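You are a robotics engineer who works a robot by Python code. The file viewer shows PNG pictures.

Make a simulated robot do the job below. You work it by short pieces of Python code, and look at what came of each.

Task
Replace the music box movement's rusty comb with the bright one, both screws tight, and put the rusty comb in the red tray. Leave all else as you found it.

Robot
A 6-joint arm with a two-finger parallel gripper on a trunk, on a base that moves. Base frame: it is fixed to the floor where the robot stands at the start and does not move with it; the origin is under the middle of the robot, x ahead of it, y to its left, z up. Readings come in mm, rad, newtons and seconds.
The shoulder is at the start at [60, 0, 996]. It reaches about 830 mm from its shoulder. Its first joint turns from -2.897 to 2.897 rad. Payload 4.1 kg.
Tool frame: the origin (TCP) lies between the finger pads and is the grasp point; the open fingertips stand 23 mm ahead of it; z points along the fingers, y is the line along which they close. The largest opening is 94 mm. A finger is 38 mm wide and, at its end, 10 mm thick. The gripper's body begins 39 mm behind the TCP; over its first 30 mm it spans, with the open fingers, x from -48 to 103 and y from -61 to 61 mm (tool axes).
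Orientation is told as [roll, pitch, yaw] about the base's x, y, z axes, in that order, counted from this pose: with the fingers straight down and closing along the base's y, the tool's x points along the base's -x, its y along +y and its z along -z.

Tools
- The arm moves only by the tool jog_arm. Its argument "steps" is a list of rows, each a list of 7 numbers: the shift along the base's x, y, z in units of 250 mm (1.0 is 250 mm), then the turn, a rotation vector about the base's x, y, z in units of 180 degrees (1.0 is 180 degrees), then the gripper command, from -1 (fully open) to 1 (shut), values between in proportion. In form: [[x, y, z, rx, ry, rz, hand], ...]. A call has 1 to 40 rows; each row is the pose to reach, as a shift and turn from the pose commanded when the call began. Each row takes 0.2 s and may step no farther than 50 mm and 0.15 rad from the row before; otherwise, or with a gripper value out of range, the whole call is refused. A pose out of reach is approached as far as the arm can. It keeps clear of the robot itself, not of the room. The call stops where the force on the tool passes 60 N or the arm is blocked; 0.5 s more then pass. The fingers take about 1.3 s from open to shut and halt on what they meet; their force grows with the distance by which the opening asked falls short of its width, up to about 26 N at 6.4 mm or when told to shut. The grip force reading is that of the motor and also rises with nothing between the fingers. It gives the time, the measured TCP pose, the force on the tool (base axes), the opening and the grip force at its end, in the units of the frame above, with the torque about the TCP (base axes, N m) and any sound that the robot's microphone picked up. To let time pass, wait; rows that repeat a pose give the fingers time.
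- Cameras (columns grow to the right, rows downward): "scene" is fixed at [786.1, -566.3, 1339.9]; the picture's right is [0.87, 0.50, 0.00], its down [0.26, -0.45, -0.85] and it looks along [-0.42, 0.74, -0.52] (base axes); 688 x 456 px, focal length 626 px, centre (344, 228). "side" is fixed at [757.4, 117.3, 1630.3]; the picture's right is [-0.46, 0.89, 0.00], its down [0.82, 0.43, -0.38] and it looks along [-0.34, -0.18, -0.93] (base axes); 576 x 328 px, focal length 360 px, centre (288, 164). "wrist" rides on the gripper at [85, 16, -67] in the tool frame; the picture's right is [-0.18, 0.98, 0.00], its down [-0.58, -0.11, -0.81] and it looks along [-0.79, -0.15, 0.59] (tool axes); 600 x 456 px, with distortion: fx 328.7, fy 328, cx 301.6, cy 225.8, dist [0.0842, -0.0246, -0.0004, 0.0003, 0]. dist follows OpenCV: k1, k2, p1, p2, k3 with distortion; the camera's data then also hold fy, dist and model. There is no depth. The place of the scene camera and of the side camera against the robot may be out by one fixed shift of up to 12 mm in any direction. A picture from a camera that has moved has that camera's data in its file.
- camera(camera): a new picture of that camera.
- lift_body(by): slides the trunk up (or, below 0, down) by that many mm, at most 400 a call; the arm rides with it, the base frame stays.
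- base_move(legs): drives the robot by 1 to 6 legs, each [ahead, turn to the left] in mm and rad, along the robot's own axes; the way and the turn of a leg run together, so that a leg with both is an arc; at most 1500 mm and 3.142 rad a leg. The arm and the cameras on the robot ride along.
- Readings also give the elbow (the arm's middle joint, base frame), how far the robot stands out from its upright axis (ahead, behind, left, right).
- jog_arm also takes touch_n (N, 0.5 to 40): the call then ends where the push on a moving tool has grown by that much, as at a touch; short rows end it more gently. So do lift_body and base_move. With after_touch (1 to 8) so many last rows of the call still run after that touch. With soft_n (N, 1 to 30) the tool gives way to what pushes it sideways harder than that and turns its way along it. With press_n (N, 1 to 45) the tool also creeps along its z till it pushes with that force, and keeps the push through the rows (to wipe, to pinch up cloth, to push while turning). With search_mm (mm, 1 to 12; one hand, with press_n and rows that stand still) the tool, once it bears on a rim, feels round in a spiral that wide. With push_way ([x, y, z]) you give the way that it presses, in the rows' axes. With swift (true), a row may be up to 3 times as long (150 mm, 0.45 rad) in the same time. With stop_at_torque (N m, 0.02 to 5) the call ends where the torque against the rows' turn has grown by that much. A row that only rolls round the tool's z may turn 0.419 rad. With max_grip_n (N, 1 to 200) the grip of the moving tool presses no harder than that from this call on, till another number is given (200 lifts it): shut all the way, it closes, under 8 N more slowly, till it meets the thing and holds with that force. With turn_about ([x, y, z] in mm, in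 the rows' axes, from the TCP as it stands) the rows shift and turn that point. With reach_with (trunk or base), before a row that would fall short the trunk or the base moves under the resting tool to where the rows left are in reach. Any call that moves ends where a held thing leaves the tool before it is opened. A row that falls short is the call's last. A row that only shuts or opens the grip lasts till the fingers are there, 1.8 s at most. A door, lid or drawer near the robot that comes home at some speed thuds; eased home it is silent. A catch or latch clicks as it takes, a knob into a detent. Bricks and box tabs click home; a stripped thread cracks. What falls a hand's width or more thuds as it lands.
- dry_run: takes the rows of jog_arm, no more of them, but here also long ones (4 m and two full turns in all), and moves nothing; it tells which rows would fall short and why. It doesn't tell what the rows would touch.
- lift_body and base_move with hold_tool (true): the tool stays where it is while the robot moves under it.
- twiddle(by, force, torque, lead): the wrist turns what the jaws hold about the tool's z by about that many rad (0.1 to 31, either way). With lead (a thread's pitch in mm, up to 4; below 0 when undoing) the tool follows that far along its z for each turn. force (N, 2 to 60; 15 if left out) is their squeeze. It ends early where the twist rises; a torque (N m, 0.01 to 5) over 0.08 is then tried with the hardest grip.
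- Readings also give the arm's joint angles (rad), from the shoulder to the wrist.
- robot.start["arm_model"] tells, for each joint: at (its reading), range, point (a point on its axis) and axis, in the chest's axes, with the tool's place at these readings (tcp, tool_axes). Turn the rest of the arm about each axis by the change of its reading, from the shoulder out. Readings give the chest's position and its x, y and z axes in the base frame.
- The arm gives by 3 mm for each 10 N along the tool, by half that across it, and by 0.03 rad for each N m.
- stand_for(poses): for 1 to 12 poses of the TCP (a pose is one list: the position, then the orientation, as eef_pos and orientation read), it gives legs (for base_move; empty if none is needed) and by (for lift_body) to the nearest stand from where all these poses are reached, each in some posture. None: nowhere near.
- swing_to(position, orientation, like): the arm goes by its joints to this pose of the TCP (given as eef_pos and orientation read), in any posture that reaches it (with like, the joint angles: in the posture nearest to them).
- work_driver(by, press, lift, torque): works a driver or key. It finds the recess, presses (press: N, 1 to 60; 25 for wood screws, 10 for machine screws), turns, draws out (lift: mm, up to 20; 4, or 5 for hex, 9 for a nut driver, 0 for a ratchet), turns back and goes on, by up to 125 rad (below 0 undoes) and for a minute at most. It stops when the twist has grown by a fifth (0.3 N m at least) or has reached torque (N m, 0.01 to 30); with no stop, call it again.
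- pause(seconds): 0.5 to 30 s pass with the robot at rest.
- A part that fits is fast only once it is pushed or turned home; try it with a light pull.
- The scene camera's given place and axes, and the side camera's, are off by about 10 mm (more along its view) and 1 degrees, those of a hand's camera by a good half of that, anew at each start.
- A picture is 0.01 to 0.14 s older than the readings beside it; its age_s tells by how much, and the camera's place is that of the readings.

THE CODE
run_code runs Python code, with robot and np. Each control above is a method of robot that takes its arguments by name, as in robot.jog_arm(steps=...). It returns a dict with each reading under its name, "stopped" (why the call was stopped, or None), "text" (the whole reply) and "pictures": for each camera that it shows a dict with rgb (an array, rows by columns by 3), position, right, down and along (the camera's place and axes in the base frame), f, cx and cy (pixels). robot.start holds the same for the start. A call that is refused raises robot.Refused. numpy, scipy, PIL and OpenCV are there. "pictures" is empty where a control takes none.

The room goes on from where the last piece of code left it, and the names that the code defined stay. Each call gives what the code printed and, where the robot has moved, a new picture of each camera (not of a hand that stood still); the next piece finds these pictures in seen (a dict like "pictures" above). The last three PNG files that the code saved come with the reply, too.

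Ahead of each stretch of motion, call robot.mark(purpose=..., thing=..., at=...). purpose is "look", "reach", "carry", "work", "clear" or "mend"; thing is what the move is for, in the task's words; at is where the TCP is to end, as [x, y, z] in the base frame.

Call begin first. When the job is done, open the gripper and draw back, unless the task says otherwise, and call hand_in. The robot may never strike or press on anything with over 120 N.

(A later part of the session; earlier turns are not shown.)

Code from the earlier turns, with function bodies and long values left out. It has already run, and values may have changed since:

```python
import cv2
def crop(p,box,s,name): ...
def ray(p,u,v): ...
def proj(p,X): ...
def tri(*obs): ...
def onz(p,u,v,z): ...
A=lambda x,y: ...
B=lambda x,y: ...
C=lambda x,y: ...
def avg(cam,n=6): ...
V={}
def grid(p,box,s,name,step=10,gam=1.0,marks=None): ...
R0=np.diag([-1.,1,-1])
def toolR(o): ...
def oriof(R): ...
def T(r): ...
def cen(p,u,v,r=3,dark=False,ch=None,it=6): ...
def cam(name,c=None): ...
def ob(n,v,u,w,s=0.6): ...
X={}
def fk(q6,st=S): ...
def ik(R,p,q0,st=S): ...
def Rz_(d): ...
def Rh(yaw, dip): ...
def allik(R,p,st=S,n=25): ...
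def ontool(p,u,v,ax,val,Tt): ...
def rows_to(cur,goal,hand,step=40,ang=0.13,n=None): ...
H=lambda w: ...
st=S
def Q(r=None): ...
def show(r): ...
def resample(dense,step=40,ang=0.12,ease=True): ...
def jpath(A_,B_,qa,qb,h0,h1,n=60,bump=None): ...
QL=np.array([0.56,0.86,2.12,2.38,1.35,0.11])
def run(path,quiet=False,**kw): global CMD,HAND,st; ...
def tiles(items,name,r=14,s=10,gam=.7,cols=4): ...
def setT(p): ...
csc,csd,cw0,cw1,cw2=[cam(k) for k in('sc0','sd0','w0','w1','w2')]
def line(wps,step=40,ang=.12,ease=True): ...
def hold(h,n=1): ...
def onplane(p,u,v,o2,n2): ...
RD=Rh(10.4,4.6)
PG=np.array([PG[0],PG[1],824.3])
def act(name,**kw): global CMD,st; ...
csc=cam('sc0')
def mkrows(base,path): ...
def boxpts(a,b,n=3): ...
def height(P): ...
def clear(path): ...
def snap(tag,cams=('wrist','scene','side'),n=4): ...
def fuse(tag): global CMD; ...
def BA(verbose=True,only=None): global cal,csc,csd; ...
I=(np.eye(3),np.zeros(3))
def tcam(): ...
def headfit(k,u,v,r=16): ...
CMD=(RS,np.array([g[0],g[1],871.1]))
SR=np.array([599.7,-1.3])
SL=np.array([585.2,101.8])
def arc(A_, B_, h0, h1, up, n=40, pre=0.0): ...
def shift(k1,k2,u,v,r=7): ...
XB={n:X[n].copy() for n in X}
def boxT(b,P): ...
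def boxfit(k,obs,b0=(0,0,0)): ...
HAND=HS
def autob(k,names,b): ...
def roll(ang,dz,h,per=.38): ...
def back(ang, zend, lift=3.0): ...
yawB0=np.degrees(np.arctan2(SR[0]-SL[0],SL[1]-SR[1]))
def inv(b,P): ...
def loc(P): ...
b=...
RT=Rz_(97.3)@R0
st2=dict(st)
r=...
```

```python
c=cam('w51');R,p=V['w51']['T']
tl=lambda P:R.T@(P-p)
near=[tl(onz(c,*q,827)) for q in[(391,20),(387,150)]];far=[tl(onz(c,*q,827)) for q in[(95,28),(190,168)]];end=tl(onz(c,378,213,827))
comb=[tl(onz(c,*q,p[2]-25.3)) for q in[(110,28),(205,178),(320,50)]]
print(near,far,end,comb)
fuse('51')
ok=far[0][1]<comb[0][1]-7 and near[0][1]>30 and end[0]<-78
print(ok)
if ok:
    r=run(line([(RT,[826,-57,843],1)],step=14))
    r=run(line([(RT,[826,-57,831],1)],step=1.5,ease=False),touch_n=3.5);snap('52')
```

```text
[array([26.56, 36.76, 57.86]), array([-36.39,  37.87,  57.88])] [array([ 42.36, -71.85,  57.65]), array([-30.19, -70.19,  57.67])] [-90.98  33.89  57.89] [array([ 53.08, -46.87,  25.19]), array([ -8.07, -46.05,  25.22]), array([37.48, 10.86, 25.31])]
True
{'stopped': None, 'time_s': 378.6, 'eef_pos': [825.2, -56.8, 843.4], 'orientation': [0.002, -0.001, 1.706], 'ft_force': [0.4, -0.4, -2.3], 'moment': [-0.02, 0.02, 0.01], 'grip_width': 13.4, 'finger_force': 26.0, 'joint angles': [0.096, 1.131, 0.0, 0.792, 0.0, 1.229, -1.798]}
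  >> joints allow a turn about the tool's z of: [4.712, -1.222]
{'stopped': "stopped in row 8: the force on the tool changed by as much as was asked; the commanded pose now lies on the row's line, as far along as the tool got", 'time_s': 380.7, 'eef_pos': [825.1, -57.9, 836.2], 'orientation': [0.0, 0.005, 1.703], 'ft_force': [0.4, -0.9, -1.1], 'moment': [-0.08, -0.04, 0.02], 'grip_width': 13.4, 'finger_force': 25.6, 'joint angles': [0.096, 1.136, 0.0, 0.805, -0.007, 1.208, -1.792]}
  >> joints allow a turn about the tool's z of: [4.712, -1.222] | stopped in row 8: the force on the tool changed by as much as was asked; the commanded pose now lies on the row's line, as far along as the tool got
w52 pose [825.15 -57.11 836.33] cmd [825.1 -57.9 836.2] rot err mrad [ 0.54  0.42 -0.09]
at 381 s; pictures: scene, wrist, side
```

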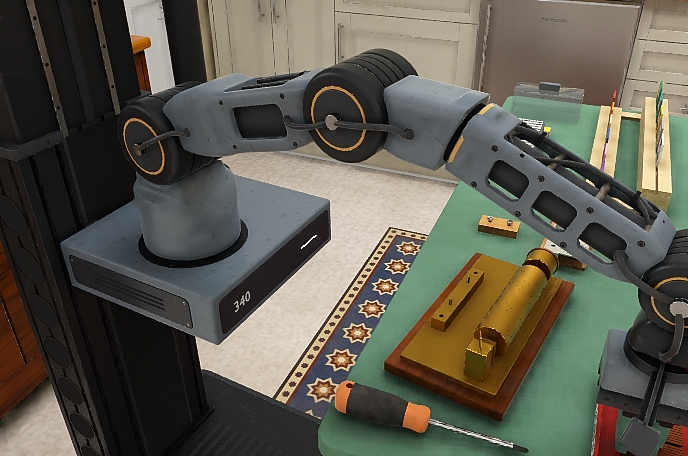

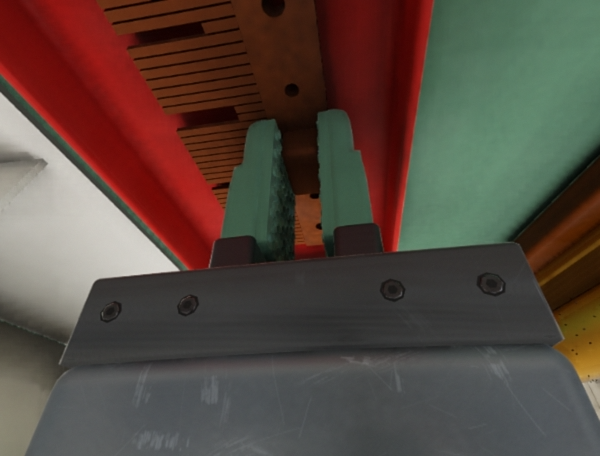

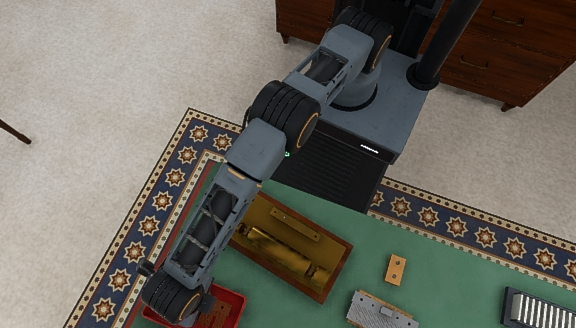

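```python
fuse('52')
robot.mark(purpose='clear',thing='rusty comb in the red tray',at=list(CMD[1]+[0,0,50]))
r=run(hold(H(24)))
a=CMD[1].copy()
RC=Rz_(90+yawB0+b[2])@R0
g=boxT(b,XB['lug']);g[2]=890
robot.mark(purpose='mend',thing='music box movement: take it by the bridge',at=[g[0],g[1],853])
path=resample([(CMD[0],a,HAND)]+arc((CMD[0],a+[0,0,55]),(RC,g),HAND,H(32),55),28,.13)
print(np.array([p for _,p,_ in path]))
dr=robot.dry_run(steps=mkrows(CMD,path))['text'];print(dr)
if 'every row' in dr:
    r=run(path);snap('53')
    XB['tR']=np.r_[SR,841.6];XB['tL']=np.r_[SL,841.6]
    grid(V['w53'],(0,0,600,280),2.5,'a.png',20,.7,proj(cam('w53'),boxT(b,[XB[n] for n in('tL','pinL','pinR','tR')])))
    tiles([('w53',*q) for q in proj(cam('w53'),boxT(b,[XB[n] for n in('tL','pinL','pinR')]))],'b.png')
```

```text
{'stopped': None, 'time_s': 381.6, 'eef_pos': [825.3, -59.3, 835.4], 'orientation': [0.0, 0.005, 1.703], 'ft_force': [0.6, -0.3, 0.2], 'moment': [-0.05, -0.02, 0.02], 'grip_width': 23.8, 'finger_force': 0.1, 'joint angles': [0.096, 1.138, 0.0, 0.803, -0.007, 1.206, -1.794]}
  >> mean force: [0.08, 0.32, -0.24] | joints allow a turn about the tool's z of: [4.712, -1.222]
[[825.15 -57.11 849.53]
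 [825.15 -57.11 875.93]
 [822.11 -55.68 901.63]
 [803.05 -46.68 916.89]
 [780.32 -35.95 924.84]
 [756.82 -24.85 929.38]
 [733.05 -13.64 931.77]
 [709.19  -2.37 932.38]
 [685.34   8.89 931.37]
 [661.61  20.09 928.58]
 [638.2   31.14 923.48]
 [615.72  41.75 914.73]
 [598.11  50.06 897.68]
 [596.54  50.8  890.  ]]
every row is in reach
{'stopped': None, 'time_s': 384.8, 'eef_pos': [597.6, 50.4, 890.0], 'orientation': [-0.004, -0.001, 1.531], 'ft_force': [-0.3, -0.5, 0.4], 'moment': [0.0, 0.0, -0.01], 'grip_width': 30.5, 'finger_force': 0.1, 'joint angles': [-0.119, 0.34, 0.0, 2.032, 0.003, 0.775, -1.41]}
  >> joints allow a turn about the tool's z of: [4.363, -1.571]
w53 pose [597.71  50.8  889.5 ] cmd [596.54  50.8  890.  ] rot err mrad [ 1.81 -3.57  5.79]
at 385 s; pictures: scene, wrist, side, a.png, b.png
```

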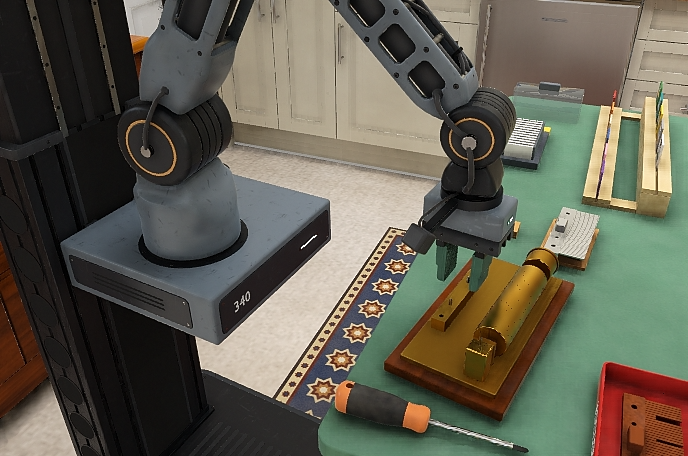

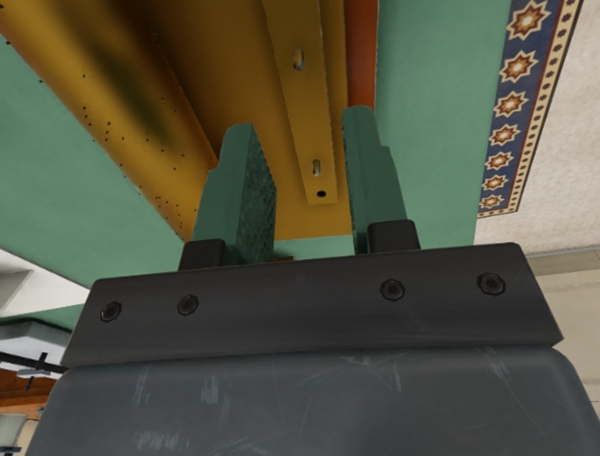

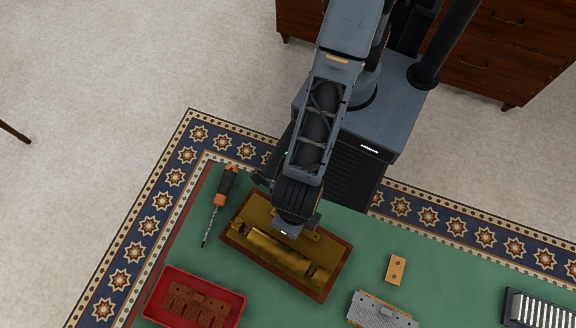

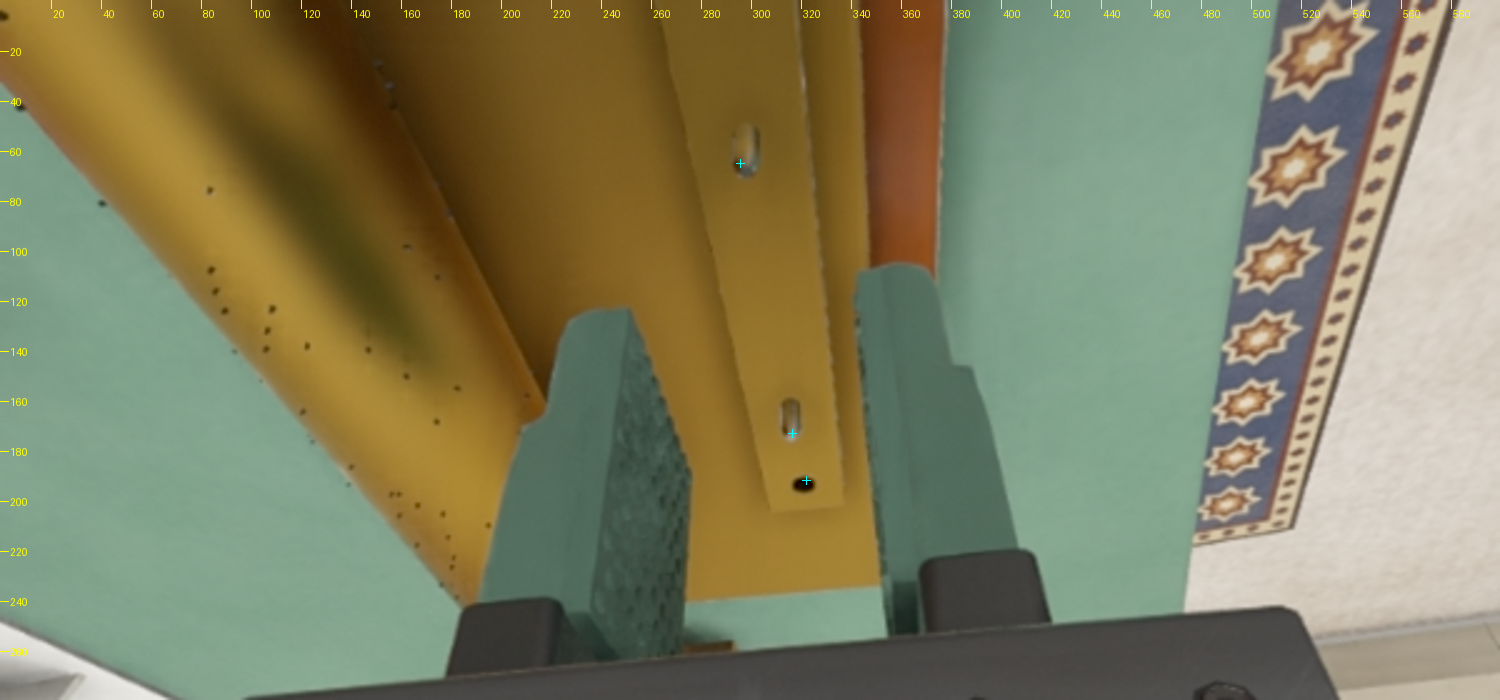

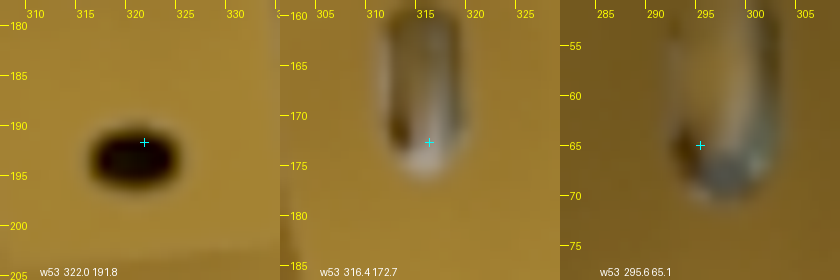

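```python
XB['pinR'][2]=XB['pinL'][2]=851.1
b=boxfit('w53',{'tL':(321,193.3),'pinL':(315.8,174.5),'pinR':(298.1,68)},b)
fuse('53')
RC=Rz_(90+yawB0+b[2])@R0
g=boxT(b,XB['lug']);g[2]=853
r=run(line([(RC,g+[0,0,25],HAND),(RC,g,HAND)],step=12))
snap('54',('wrist',))
r=run(hold(1))
grid(V['w54'],(0,0,600,280),2.5,'a.png',20,.7,proj(cam('w54'),boxT(b,[XB[n] for n in('tL','pinL','pinR','tR')])))
```

```text
box [ -6.66   1.16 -11.69  -0.  ] res [-0.2  -0.23  0.25  0.23 -0.05 -0.02]
{'stopped': None, 'time_s': 386.0, 'eef_pos': [598.2, 51.2, 854.5], 'orientation': [0.001, 0.0, 1.5], 'ft_force': [-0.7, -1.0, 0.2], 'moment': [0.0, -0.01, -0.02], 'grip_width': 30.5, 'finger_force': 0.0, 'joint angles': [-0.124, 0.417, 0.0, 2.051, 0.0, 0.681, -1.374]}
  >> joints allow a turn about the tool's z of: [4.363, -1.571]
w54 pose [597.93  51.45 854.37] cmd [596.39  51.81 853.  ] rot err mrad [ 0.2   0.44 -6.44]
{'stopped': None, 'time_s': 386.8, 'eef_pos': [597.0, 50.3, 853.3], 'orientation': [0.001, 0.001, 1.507], 'ft_force': [-2.2, 0.5, -0.6], 'moment': [0.11, 0.05, 0.28], 'grip_width': 18.1, 'finger_force': 25.7, 'joint angles': [-0.124, 0.419, 0.0, 2.051, 0.0, 0.679, -1.382]}
  >> mean force: [-0.69, 0.33, 0.32] | joints allow a turn about the tool's z of: [4.363, -1.571]
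at 387 s; pictures: scene, wrist, side, a.png
```

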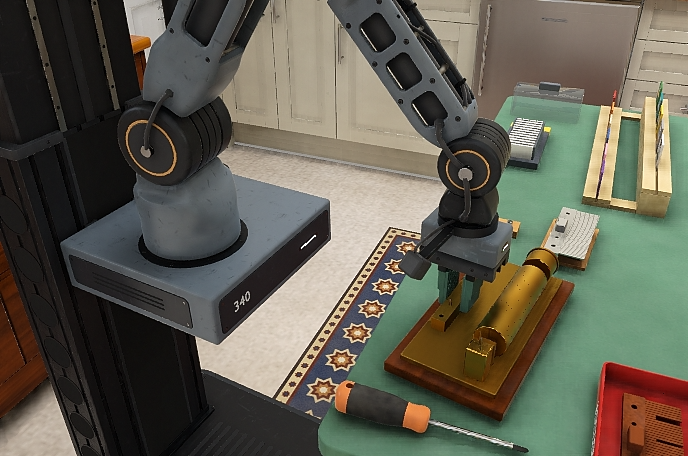

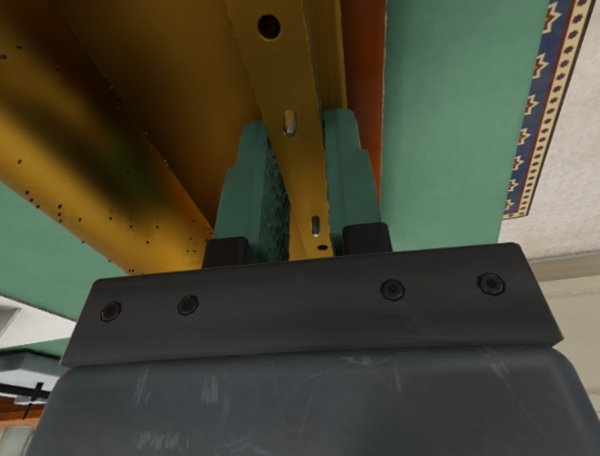

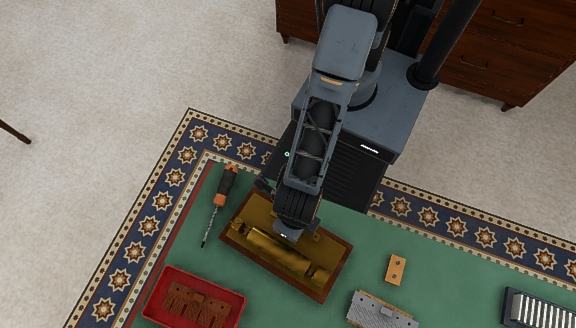

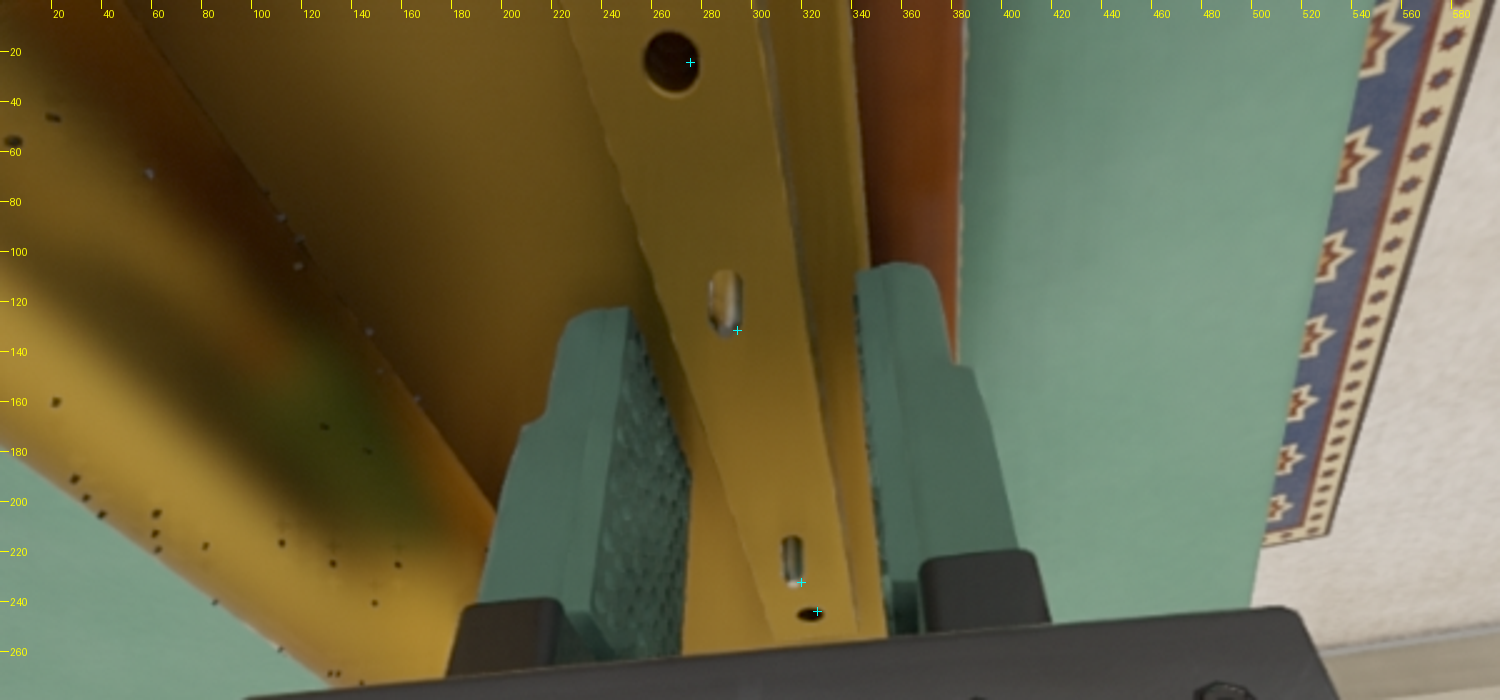

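```python
A0=CMD;path=[];tgt=np.r_[(SR+SL)/2,853]+[-.8,0,0];y0=90+yawB0+b[2]
for t in np.linspace(0,1,9)[1:]:
    s=3*t*t-2*t**3
    path.append((Rz_(y0+(100.3-y0)*s)@R0,A0[1]+(tgt+[-.5,1,0]-A0[1])*s,1))
path+=[(Rz_(99)@R0,tgt,1),(Rz_(98.2)@R0,tgt,1)]
robot.mark(purpose='mend',thing='music box movement: turn it back as it stood',at=list(tgt))
r=run(path,touch_n=22);snap('55')
print([shift('sc0','sc55',*q) for q in[(400,373),(527,409),(553,270)]],[shift('sd0','sd55',*q) for q in[(222,251),(338,295),(355,233)]])
```

```text
{'stopped': None, 'time_s': 389.2, 'eef_pos': [593.4, 49.9, 854.0], 'orientation': [0.0, 0.0, 1.679], 'ft_force': [4.0, 0.0, 0.9], 'moment': [0.07, -0.11, -0.88], 'grip_width': 23.4, 'finger_force': 25.7, 'joint angles': [-0.12, 0.408, 0.0, 2.065, 0.002, 0.675, -1.559]}
  >> joints allow a turn about the tool's z of: [4.538, -1.396]
w55 pose [593.82  50.15 853.84] cmd [591.65  50.25 853.  ] rot err mrad [ -0.15  -0.73 -34.23]
[array([ 0.59, -0.38]), array([ 2.49, -1.36]), array([5.75, 1.86])] [array([-1.16,  0.89]), array([-4.1 ,  6.17]), array([-0.72, -2.14])]
at 389 s; pictures: scene, wrist, side
```

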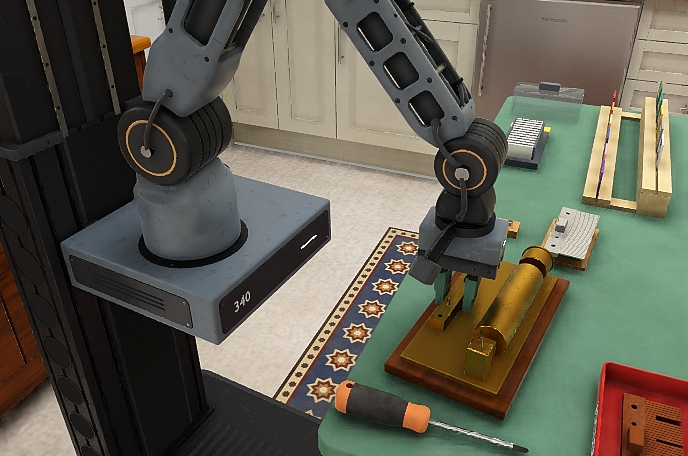

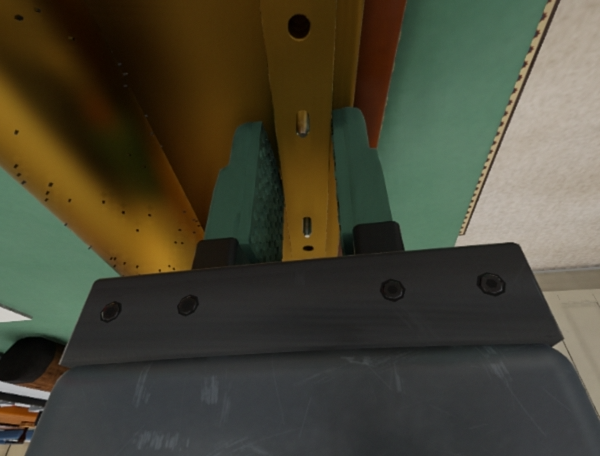

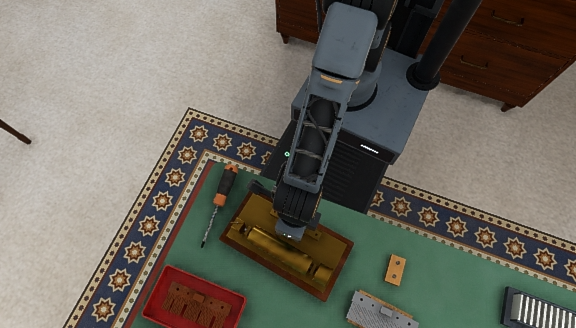

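```python
def bridgefit(k,b):
    o={}
    for n,rr in(('tR',18),('tL',9)):
        o[n]=cen(V[k],*proj(cam(k),boxT(b,XB[n]))[0],r=rr,dark=True,ch=0,it=10)
    return boxfit(k,o,b)
b=bridgefit('w55',[-7,0,-9.5])
A0=CMD
path=[(Rz_(5*t)@A0[0],A0[1]+np.array([8.5,-4,0])*t,1) for t in np.linspace(0,1,6)[1:]]
r=run(path,touch_n=24);snap('56',('wrist','scene'))
b=bridgefit('w56',[b[0]+8,b[1]-3,b[2]+4.5]);print(boxT(b,XB['lug']))
```

```text
box [-7.14  0.02 -9.72  0.43] res [ 0.    0.08 -0.01 -0.36]
{'stopped': None, 'time_s': 390.5, 'eef_pos': [598.3, 46.1, 852.8], 'orientation': [0.004, -0.006, 1.758], 'ft_force': [-4.9, 1.7, 0.4], 'moment': [0.09, -0.02, -1.04], 'grip_width': 24.2, 'finger_force': 25.3, 'joint angles': [-0.105, 0.424, 0.0, 2.042, 0.012, 0.688, -1.662]}
  >> joints allow a turn about the tool's z of: [4.712, -1.222]
w56 pose [598.46  45.9  852.67] cmd [600.15  46.25 853.  ] rot err mrad [  5.01   4.9  -41.77]
box [ 0.25 -3.97 -6.4  -0.31] res [-0.   -0.06  0.    0.26]
[598.49  46.77 861.  ]
at 390 s; pictures: scene, wrist, side
```

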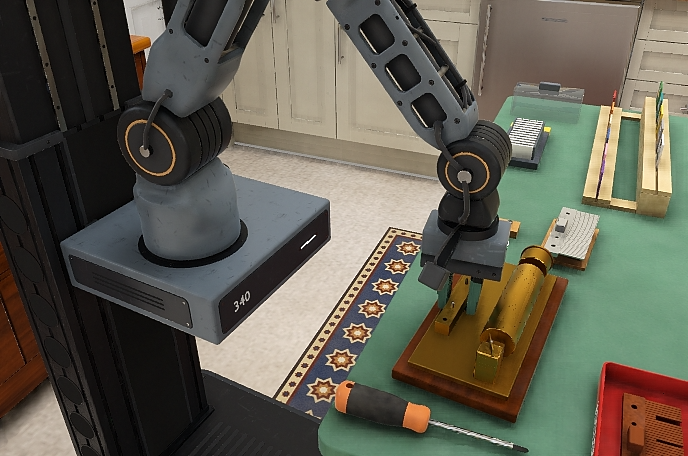

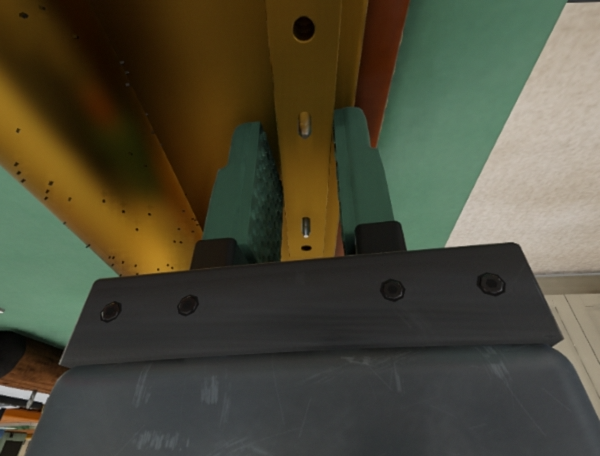

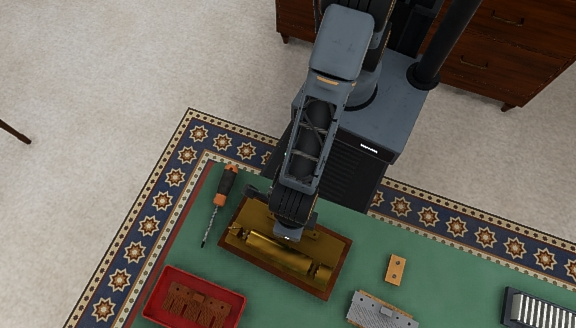

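```python
A0=CMD
path=[(Rz_(3.5*t)@A0[0],A0[1]+np.array([-11.5,0,0])*t,1) for t in np.linspace(0,1,7)[1:]]
r=run(path,touch_n=26);snap('57',('wrist',))
b=bridgefit('w57',[b[0]-3,b[1],b[2]+5]);g=boxT(b,XB['lug']);print(g)
g[2]=853;RC=Rz_(90+yawB0+b[2])@R0
robot.mark(purpose='clear',thing='music box movement',at=list(g+[0,0,40]))
r=run(line([(RC,g,1)],step=2,ang=.07)+[(RC,g,H(30))]);snap('58')
b=bridgefit('w58',b)
print([shift('sc0','sc58',*q) for q in[(400,373),(527,409),(553,270)]])
for k in('w10','w11'): print(proj(cam(k),(X['bh R']+X['bh L'])/2+[0,0,12]))
grid(V['w11'],(80,40,200,200),7,'a.png',10,.8)
```

```text
{'stopped': None, 'time_s': 392.1, 'eef_pos': [592.1, 43.6, 853.3], 'orientation': [-0.005, 0.002, 1.822], 'ft_force': [8.9, -2.2, 0.5], 'moment': [-0.15, -0.08, -0.98], 'grip_width': 24.2, 'finger_force': 25.8, 'joint angles': [-0.108, 0.4, 0.0, 2.077, 0.0, 0.667, -1.71]}
  >> joints allow a turn about the tool's z of: [4.712, -1.222]
w57 pose [591.93  44.43 853.39] cmd [588.65  46.25 853.  ] rot err mrad [ -0.22  -5.58 -39.8 ]
box [-2.97 -5.12 -2.96 -0.2 ] res [-0.   -0.04  0.    0.17]
[592.14  45.43 861.  ]
{'stopped': None, 'time_s': 393.6, 'eef_pos': [592.4, 43.2, 852.2], 'orientation': [0.0, -0.001, 1.657], 'ft_force': [0.1, 0.3, 0.5], 'moment': [0.02, 0.03, 0.01], 'grip_width': 30.1, 'finger_force': 0.0, 'joint angles': [-0.108, 0.408, 0.0, 2.07, 0.003, 0.668, -1.546]}
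  >> joints allow a turn about the tool's z of: [4.538, -1.396]
w58 pose [592.67  43.99 852.55] cmd [592.14  45.43 853.  ] rot err mrad [ 1.65 -0.5  -2.66]
box [-3.22 -5.84 -2.75  0.51] res [ 0.02  0.09 -0.04 -0.41]
[array([-7.28,  0.4 ]), array([-0.13,  0.63]), array([3.9 , 1.29])]
[[150.12 211.58]]
[[148.72 146.55]]
at 394 s; pictures: scene, wrist, side, a.png
```

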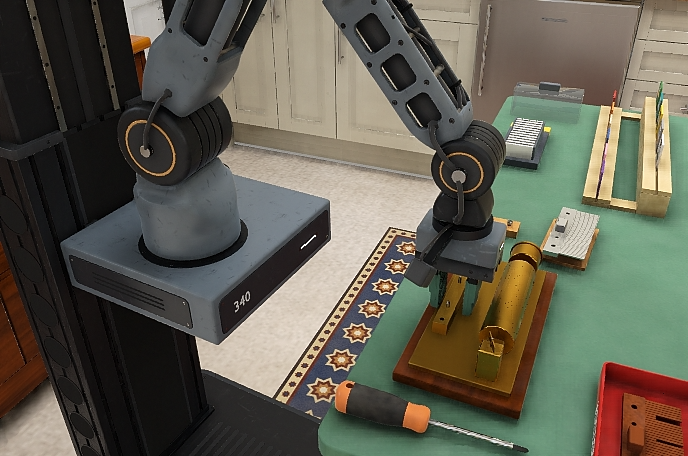

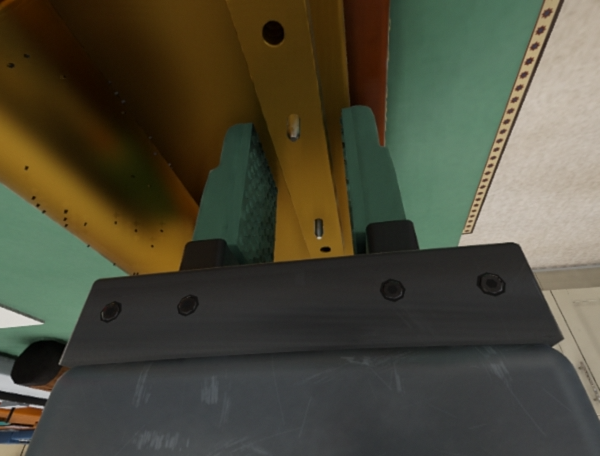

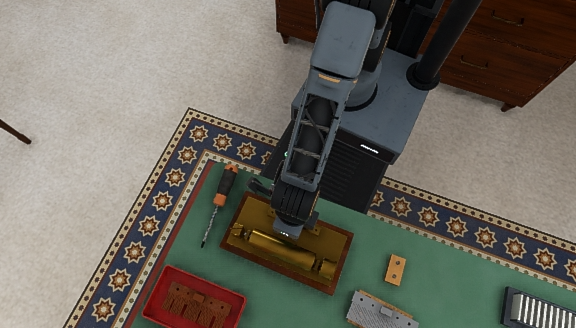

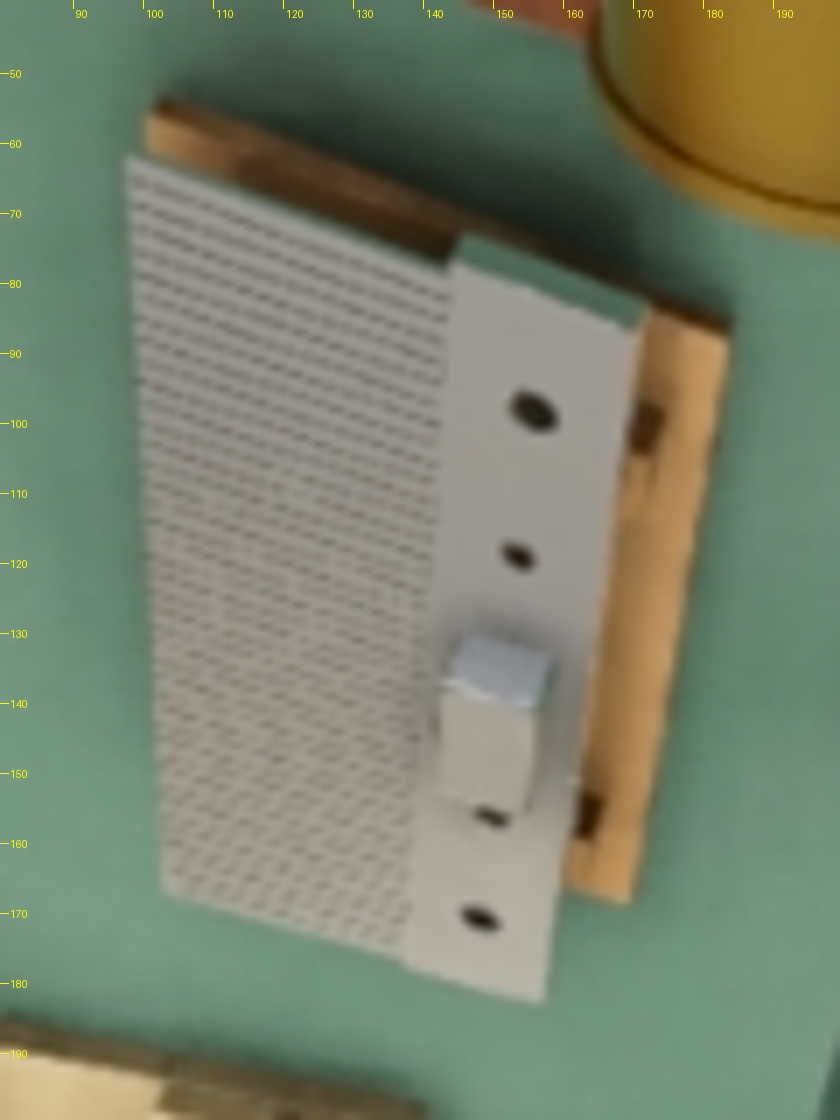

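```python
fuse('58');a=CMD[1].copy()
d=X['bh L']-X['bh R'];yb=np.degrees(np.arctan2(d[1],d[0]));RB=Rz_(yb)@R0
g=(X['bh R']+X['bh L'])/2+[0,0,44]
robot.mark(purpose='reach',thing='bright comb',at=[g[0],g[1],849.3])
path=resample([(CMD[0],a,HAND)]+arc((CMD[0],a+[0,0,38]),(RB,g),HAND,H(26),55),28,.13)
r=run(path);snap('59')
grid(V['w59'],(0,0,600,280),2.5,'a.png',20,.9,proj(cam('w59'),[X['bh R'],X['bh L'],X['bpin R']]))
```

```text
{'stopped': None, 'time_s': 396.9, 'eef_pos': [666.9, 296.7, 870.0], 'orientation': [-0.002, 0.003, 1.591], 'ft_force': [0.3, 0.1, -0.3], 'moment': [0.02, 0.0, -0.01], 'grip_width': 27.1, 'finger_force': 0.0, 'joint angles': [-0.564, 0.791, 0.0, 1.34, 0.0, 1.018, -1.025]}
  >> joints allow a turn about the tool's z of: [4.014, -1.92]
w59 pose [667.23 297.31 869.58] cmd [668.12 297.1  868.61] rot err mrad [-3.51 -1.53 -3.13]
at 397 s; pictures: scene, wrist, side, a.png
```

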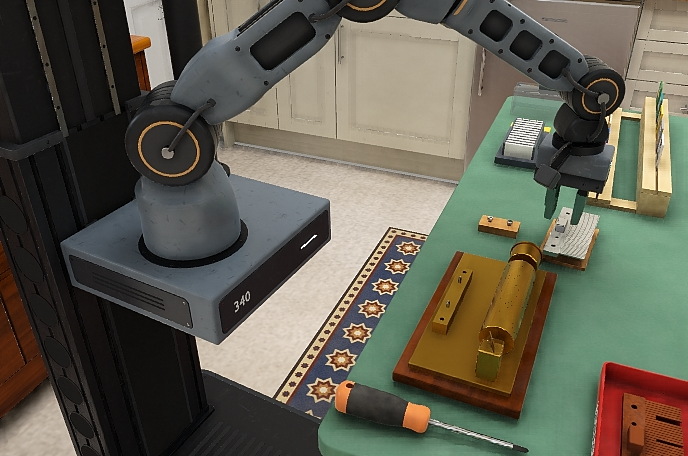

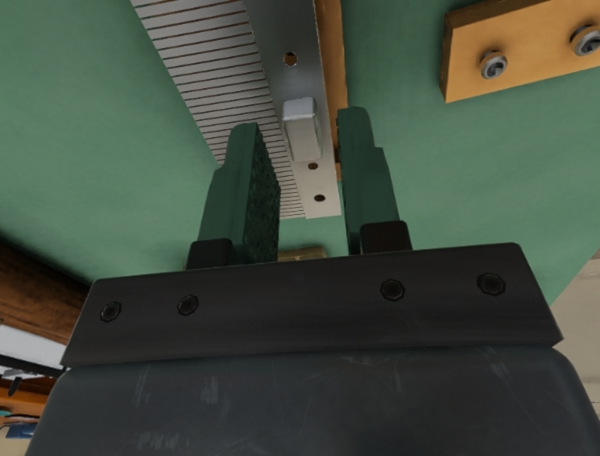

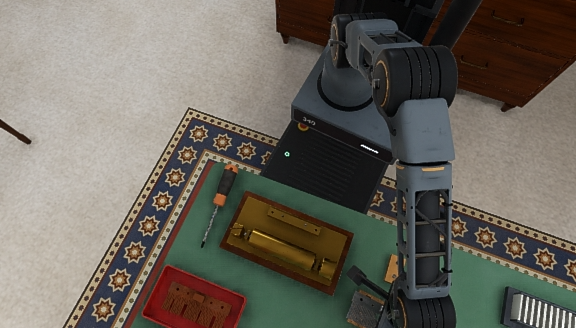

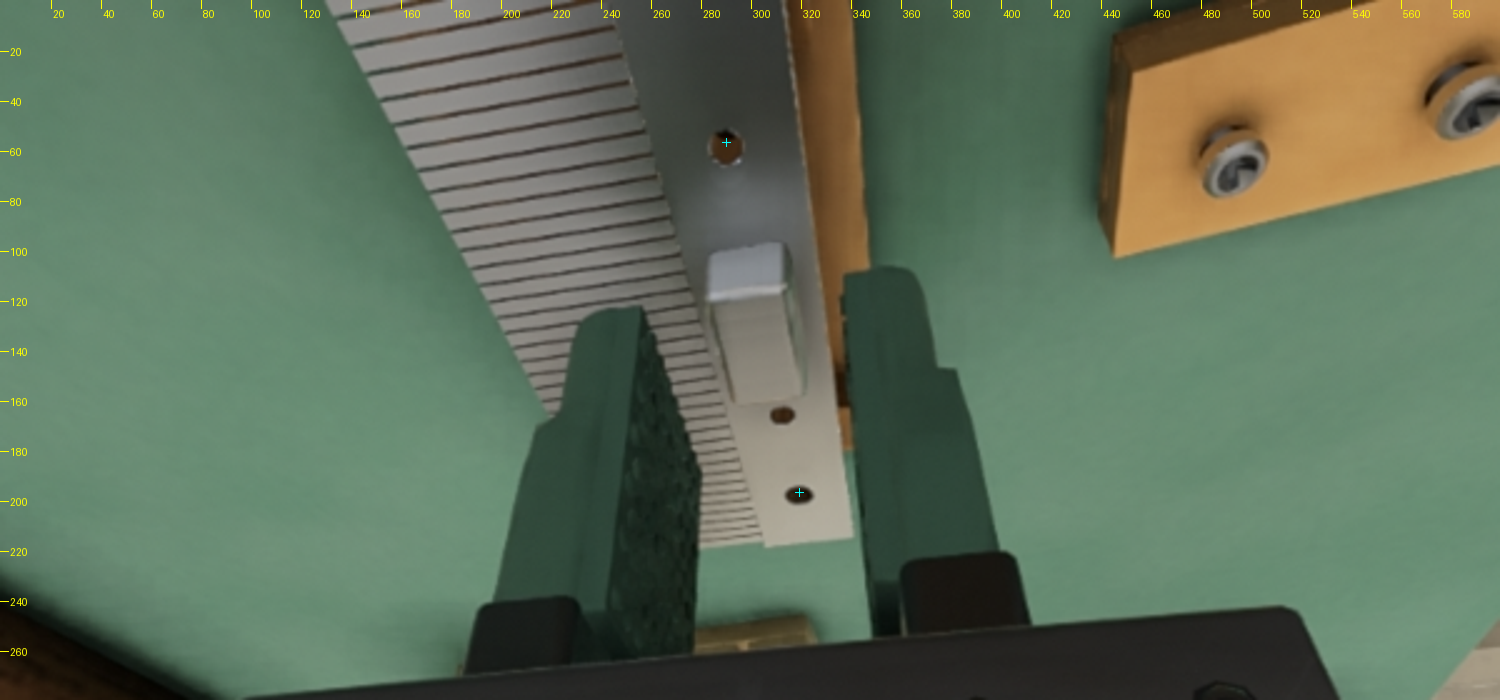

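```python
c=cam('w59')
pR=onz(c,290,58.3,824.6);pL=onz(c,*cen(V['w59'],312.3,165.3,r=8,dark=True),824.6);hL=onz(c,*cen(V['w59'],319,197.3,r=8,dark=True),824.6)
print(pR,pL,hL,np.linalg.norm(pL-pR),np.linalg.norm(hL-pR))
d=hL-pR;yb=np.degrees(np.arctan2(d[1],d[0]));print(yb);RB=Rz_(yb)@R0
g=(pR+pL)/2+[0,0,24.7];fuse('59')
r=run(line([(RB,g+[0,0,10],HAND),(RB,g,HAND)],step=8))
r=run(hold(1));snap('60',('wrist',))
robot.mark(purpose='carry',thing='bright comb to the movement',at=[592,44.7,873.7])
r=run(line([(RB,g+[0,0,14],1)],step=3.5,ease=False),touch_n=7);snap('61')
grid(V['w61'],(0,0,600,280),2.5,'a.png',20,.9)
tiles([(k,*q) for k in('w48','w60','w61') for q in((273.5,14),(291.4,89.3),(314,195),(319,225))],'b.png')
```

```text
[668.87 270.68 824.6 ] [667.56 325.03 824.6 ] [666.99 350.11 824.6 ] 54.36782442974163 79.45504382353442
91.35858396312528
{'stopped': None, 'time_s': 397.9, 'eef_pos': [667.2, 297.5, 848.6], 'orientation': [0.005, -0.004, 1.591], 'ft_force': [-0.4, -0.9, -0.1], 'moment': [0.01, 0.03, 0.0], 'grip_width': 27.1, 'finger_force': 0.0, 'joint angles': [-0.562, 0.827, 0.0, 1.34, 0.01, 0.981, -1.031]}
  >> joints allow a turn about the tool's z of: [4.014, -1.92]
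{'stopped': None, 'time_s': 398.7, 'eef_pos': [667.2, 297.0, 849.0], 'orientation': [0.003, -0.004, 1.591], 'ft_force': [-0.9, 0.6, -0.8], 'moment': [0.03, -0.01, 0.03], 'grip_width': 13.5, 'finger_force': 25.8, 'joint angles': [-0.562, 0.826, 0.0, 1.342, 0.01, 0.979, -1.031]}
  >> mean force: [-0.03, -0.18, -0.16] | joints allow a turn about the tool's z of: [4.014, -1.92]
w60 pose [667.59 297.87 849.61] cmd [668.22 297.86 849.3 ] rot err mrad [ 4.51  2.09 -3.25]
{'stopped': None, 'time_s': 399.8, 'eef_pos': [669.3, 297.4, 862.3], 'orientation': [0.003, -0.004, 1.591], 'ft_force': [0.6, -1.1, -1.8], 'moment': [0.03, 0.05, -0.01], 'grip_width': 13.4, 'finger_force': 25.9, 'joint angles': [-0.56, 0.806, 0.0, 1.337, 0.01, 1.005, -1.033]}
  >> joints allow a turn about the tool's z of: [4.014, -1.92]
w61 pose [669.21 297.92 862.16] cmd [668.22 297.86 863.3 ] rot err mrad [ 4.59  2.44 -3.77]
at 400 s; pictures: scene, wrist, side, a.png, b.png
```

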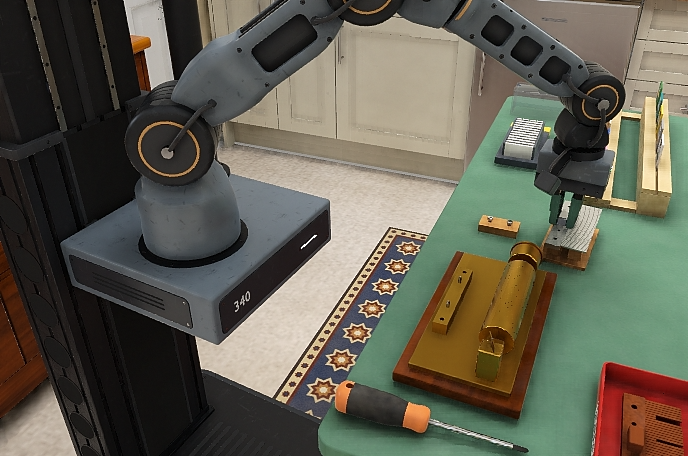

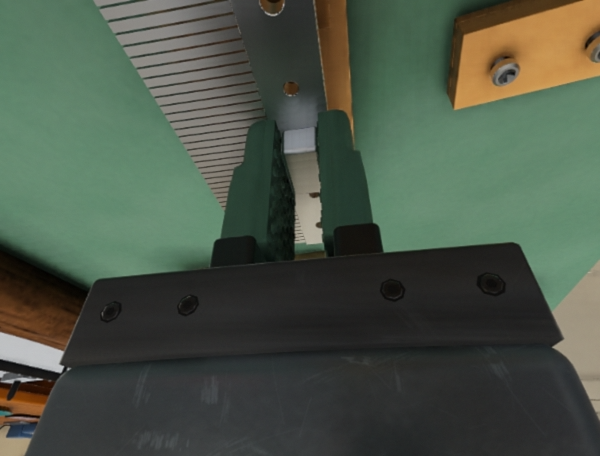

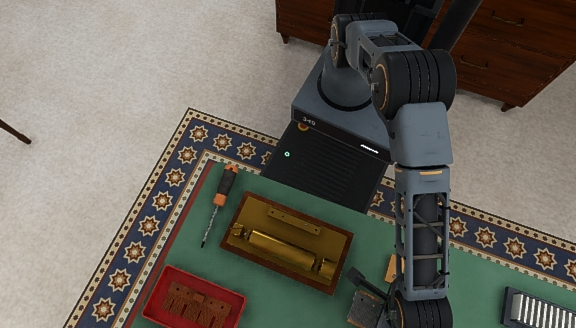

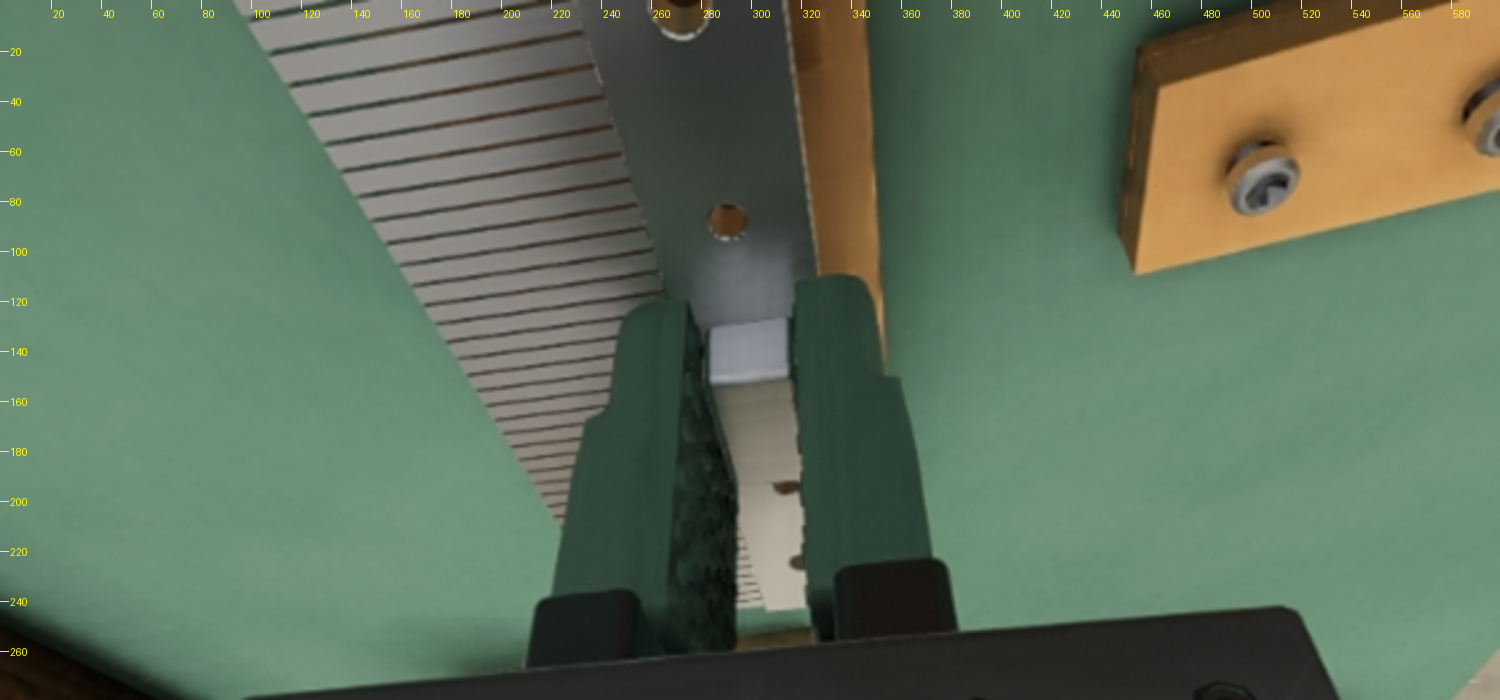

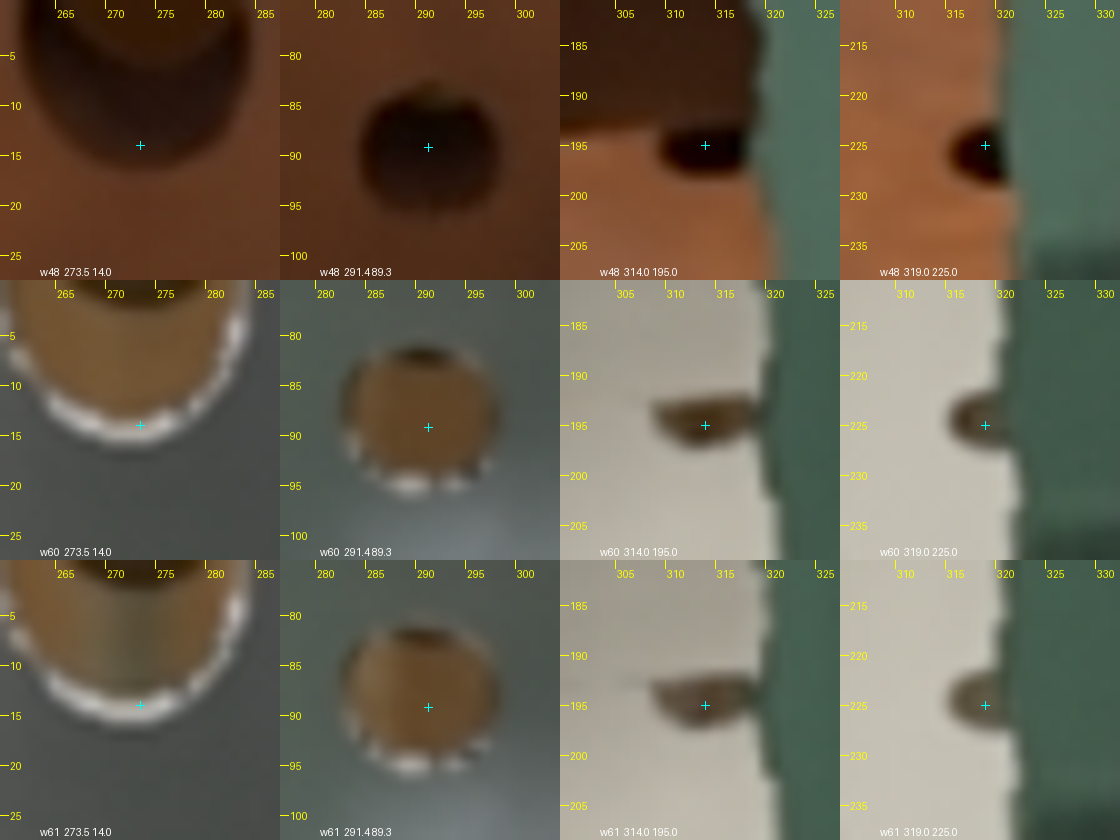

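```python
d53=[(83,75),(84,107),(86,115),(89,124),(108,123),(106,131),(106,139),(122,138),(147,139),(162,150),(182,155),(174,168)]
d54=[(21.5,160),(29,191),(33.5,198),(39.5,205),(62,205),(61.5,212.5),(62,219),(81.5,218),(112,216.5),(132.5,225),(158.5,225),(149,240.5)]
d47=[(57.5,108),(60.5,140),(63.5,148),(67,155.5),(88,155),(86,163),(86,170.5),(104,169.5),(130.5,170),(148,180),(170.5,183),(161.5,197)]
DD={k:[cen(V[k],*q,r=3.5,dark=True,ch=0) for q in L] for k,L in(('w53',d53),('w54',d54),('w47',d47))}
bb={'w53':boxfit('w53',{'tL':(321,193.3),'pinL':(315.8,174.5),'pinR':(298.1,68)},[-7,1,-11]),
    'w54':boxfit('w54',{'tL':cen(V['w54'],323.5,245,r=9,dark=True,ch=0),'tR':cen(V['w54'],268,25,r=18,dark=True,ch=0),'pinL':(317,233),'pinR':(289.5,131.5)},[-7,1,-11]),
    'w47':boxfit('w47',{'pinL':(313.5,198.7),'pinR':(292.3,94.3),'slot1':(203,27.5),'slot2':(236,113)},[-7,1,-11])}
def camB(k,bk):
    c=cam(k);q=dict(c);Rr=Rz_(-bk[2]);q['position']=inv(bk,c['position'])-[0,0,bk[3]]
    for a in('right','down','along'):q[a]=Rr@c[a]
    return q
for i in range(12):
    Xd,e=tri(*[(camB(k,bb[k]),*DD[k][i]) for k in DD]);XB[f'd{i}']=Xd;print(loc(Xd),e)
def dotfit(k,b):
    b=np.array(b,float);P=proj(cam(k),boxT(b,[XB[f'd{i}'] for i in range(12)]))
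    g=V[k]['rgb'][...,0].astype(np.float32);resp=cv2.GaussianBlur(g,(0,0),3)-cv2.GaussianBlur(g,(0,0),1.2)
    best=max(((cv2.remap(resp,(P[None,:,0]+du).astype(np.float32),(P[None,:,1]+dv).astype(np.float32),cv2.INTER_LINEAR).sum(),du,dv) for du in range(-9,10) for dv in range(-9,10)))
    o={f'd{i}':cen(V[k],*(P[i]+best[1:]),r=3.5,dark=True,ch=0) for i in range(12)}
    return boxfit(k,o,b)
b58=dotfit('w58',b);print(b)
for k in('w47','w48'):
    bk=dotfit(k,bb['w47']);R,p=V[k]['T'];print(k,'TCP in box',loc(inv(bk,p))-[0,0,bk[3]],np.degrees(oriof(R)[2])-90-yawB0-bk[2])
print('pin holes in tool',[ontool(tcam(),*q,2,25.5,I) for q in((290.4,88.2),(313.8,194))],[ontool(tcam(),*q,2,25.3,I) for q in((291.4,89.4),(314,195))])
```

```text
box [ -6.66   1.16 -11.69  -0.  ] res [-0.2  -0.23  0.25  0.23 -0.05 -0.02]
box [ -5.19   0.38 -11.51   0.53] res [ 0.06 -0.73  0.19 -0.06 -0.01  0.03 -0.25  0.34]
box [ -6.28   0.07 -11.5    0.7 ] res [ 0.13  0.16 -1.02 -0.28  0.56  0.11  0.3  -0.17]
[ 64.23 -42.49 867.49] [0.06 0.05 0.1 ]
[ 71.69 -32.45 867.75] [0.04 0.06 0.06]
[ 73.81 -29.03 867.27] [0.05 0.07 0.1 ]
[ 74.97 -25.84 867.06] [0.07 0.05 0.04]
[ 67.49 -25.9  868.01] [0.04 0.06 0.06]
[ 70.66 -22.47 867.87] [0.06 0.06 0.06]
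[ 73.24 -19.23 867.59] [0.06 0.04 0.02]
[ 66.75 -19.2  867.88] [0.05 0.07 0.06]
[ 59.63 -16.06 866.03] [0.01 0.04 0.05]
[ 57.4   -9.51 864.92] [0.02 0.02 0.04]
[ 53.12  -2.79 860.98] [0.02 0.04 0.04]
[ 57.48   0.5  864.92] [0.04 0.05 0.05]
box [-3.13 -5.76 -2.7   0.18] res [-0.01 -0.02 -0.07  0.11 -0.04 -0.14  0.02  0.13  0.12 -0.03  0.12 -0.02  0.02 -0.02  0.04 -0.08 -0.03  0.05 -0.16  0.05 -0.06 -0.06  0.02 -0.01]
[-3.22 -5.84 -2.75  0.51]
box [ -6.24   0.33 -11.63   0.54] res [ 0.07  0.21  0.08  0.   -0.15 -0.02  0.14  0.01 -0.    0.01  0.03  0.04  0.16 -0.07 -0.09  0.   -0.09 -0.05 -0.06 -0.13 -0.1  -0.08 -0.05 -0.17]
w47 TCP in box [ -0.52  -0.93 874.4 ] 0.8495828345731837
box [ -6.58   0.49 -11.59  -0.31] res [ 0.13  0.02 -0.05 -0.04 -0.14 -0.03 -0.1   0.    0.04 -0.07 -0.07  0.04 -0.   -0.01 -0.16  0.12 -0.05 -0.09  0.1   0.08  0.16  0.01  0.18  0.07]
w48 TCP in box [  0.22   0.09 885.15] 0.9179735864162364
pin holes in tool [array([26.99, -0.44, 25.5 ]), array([-27.29,  -0.53,  25.5 ])] [array([26.64, -0.17, 25.3 ]), array([-27.79,  -0.51,  25.3 ])]
at 400 s; pictures: none, as the robot has not moved
```

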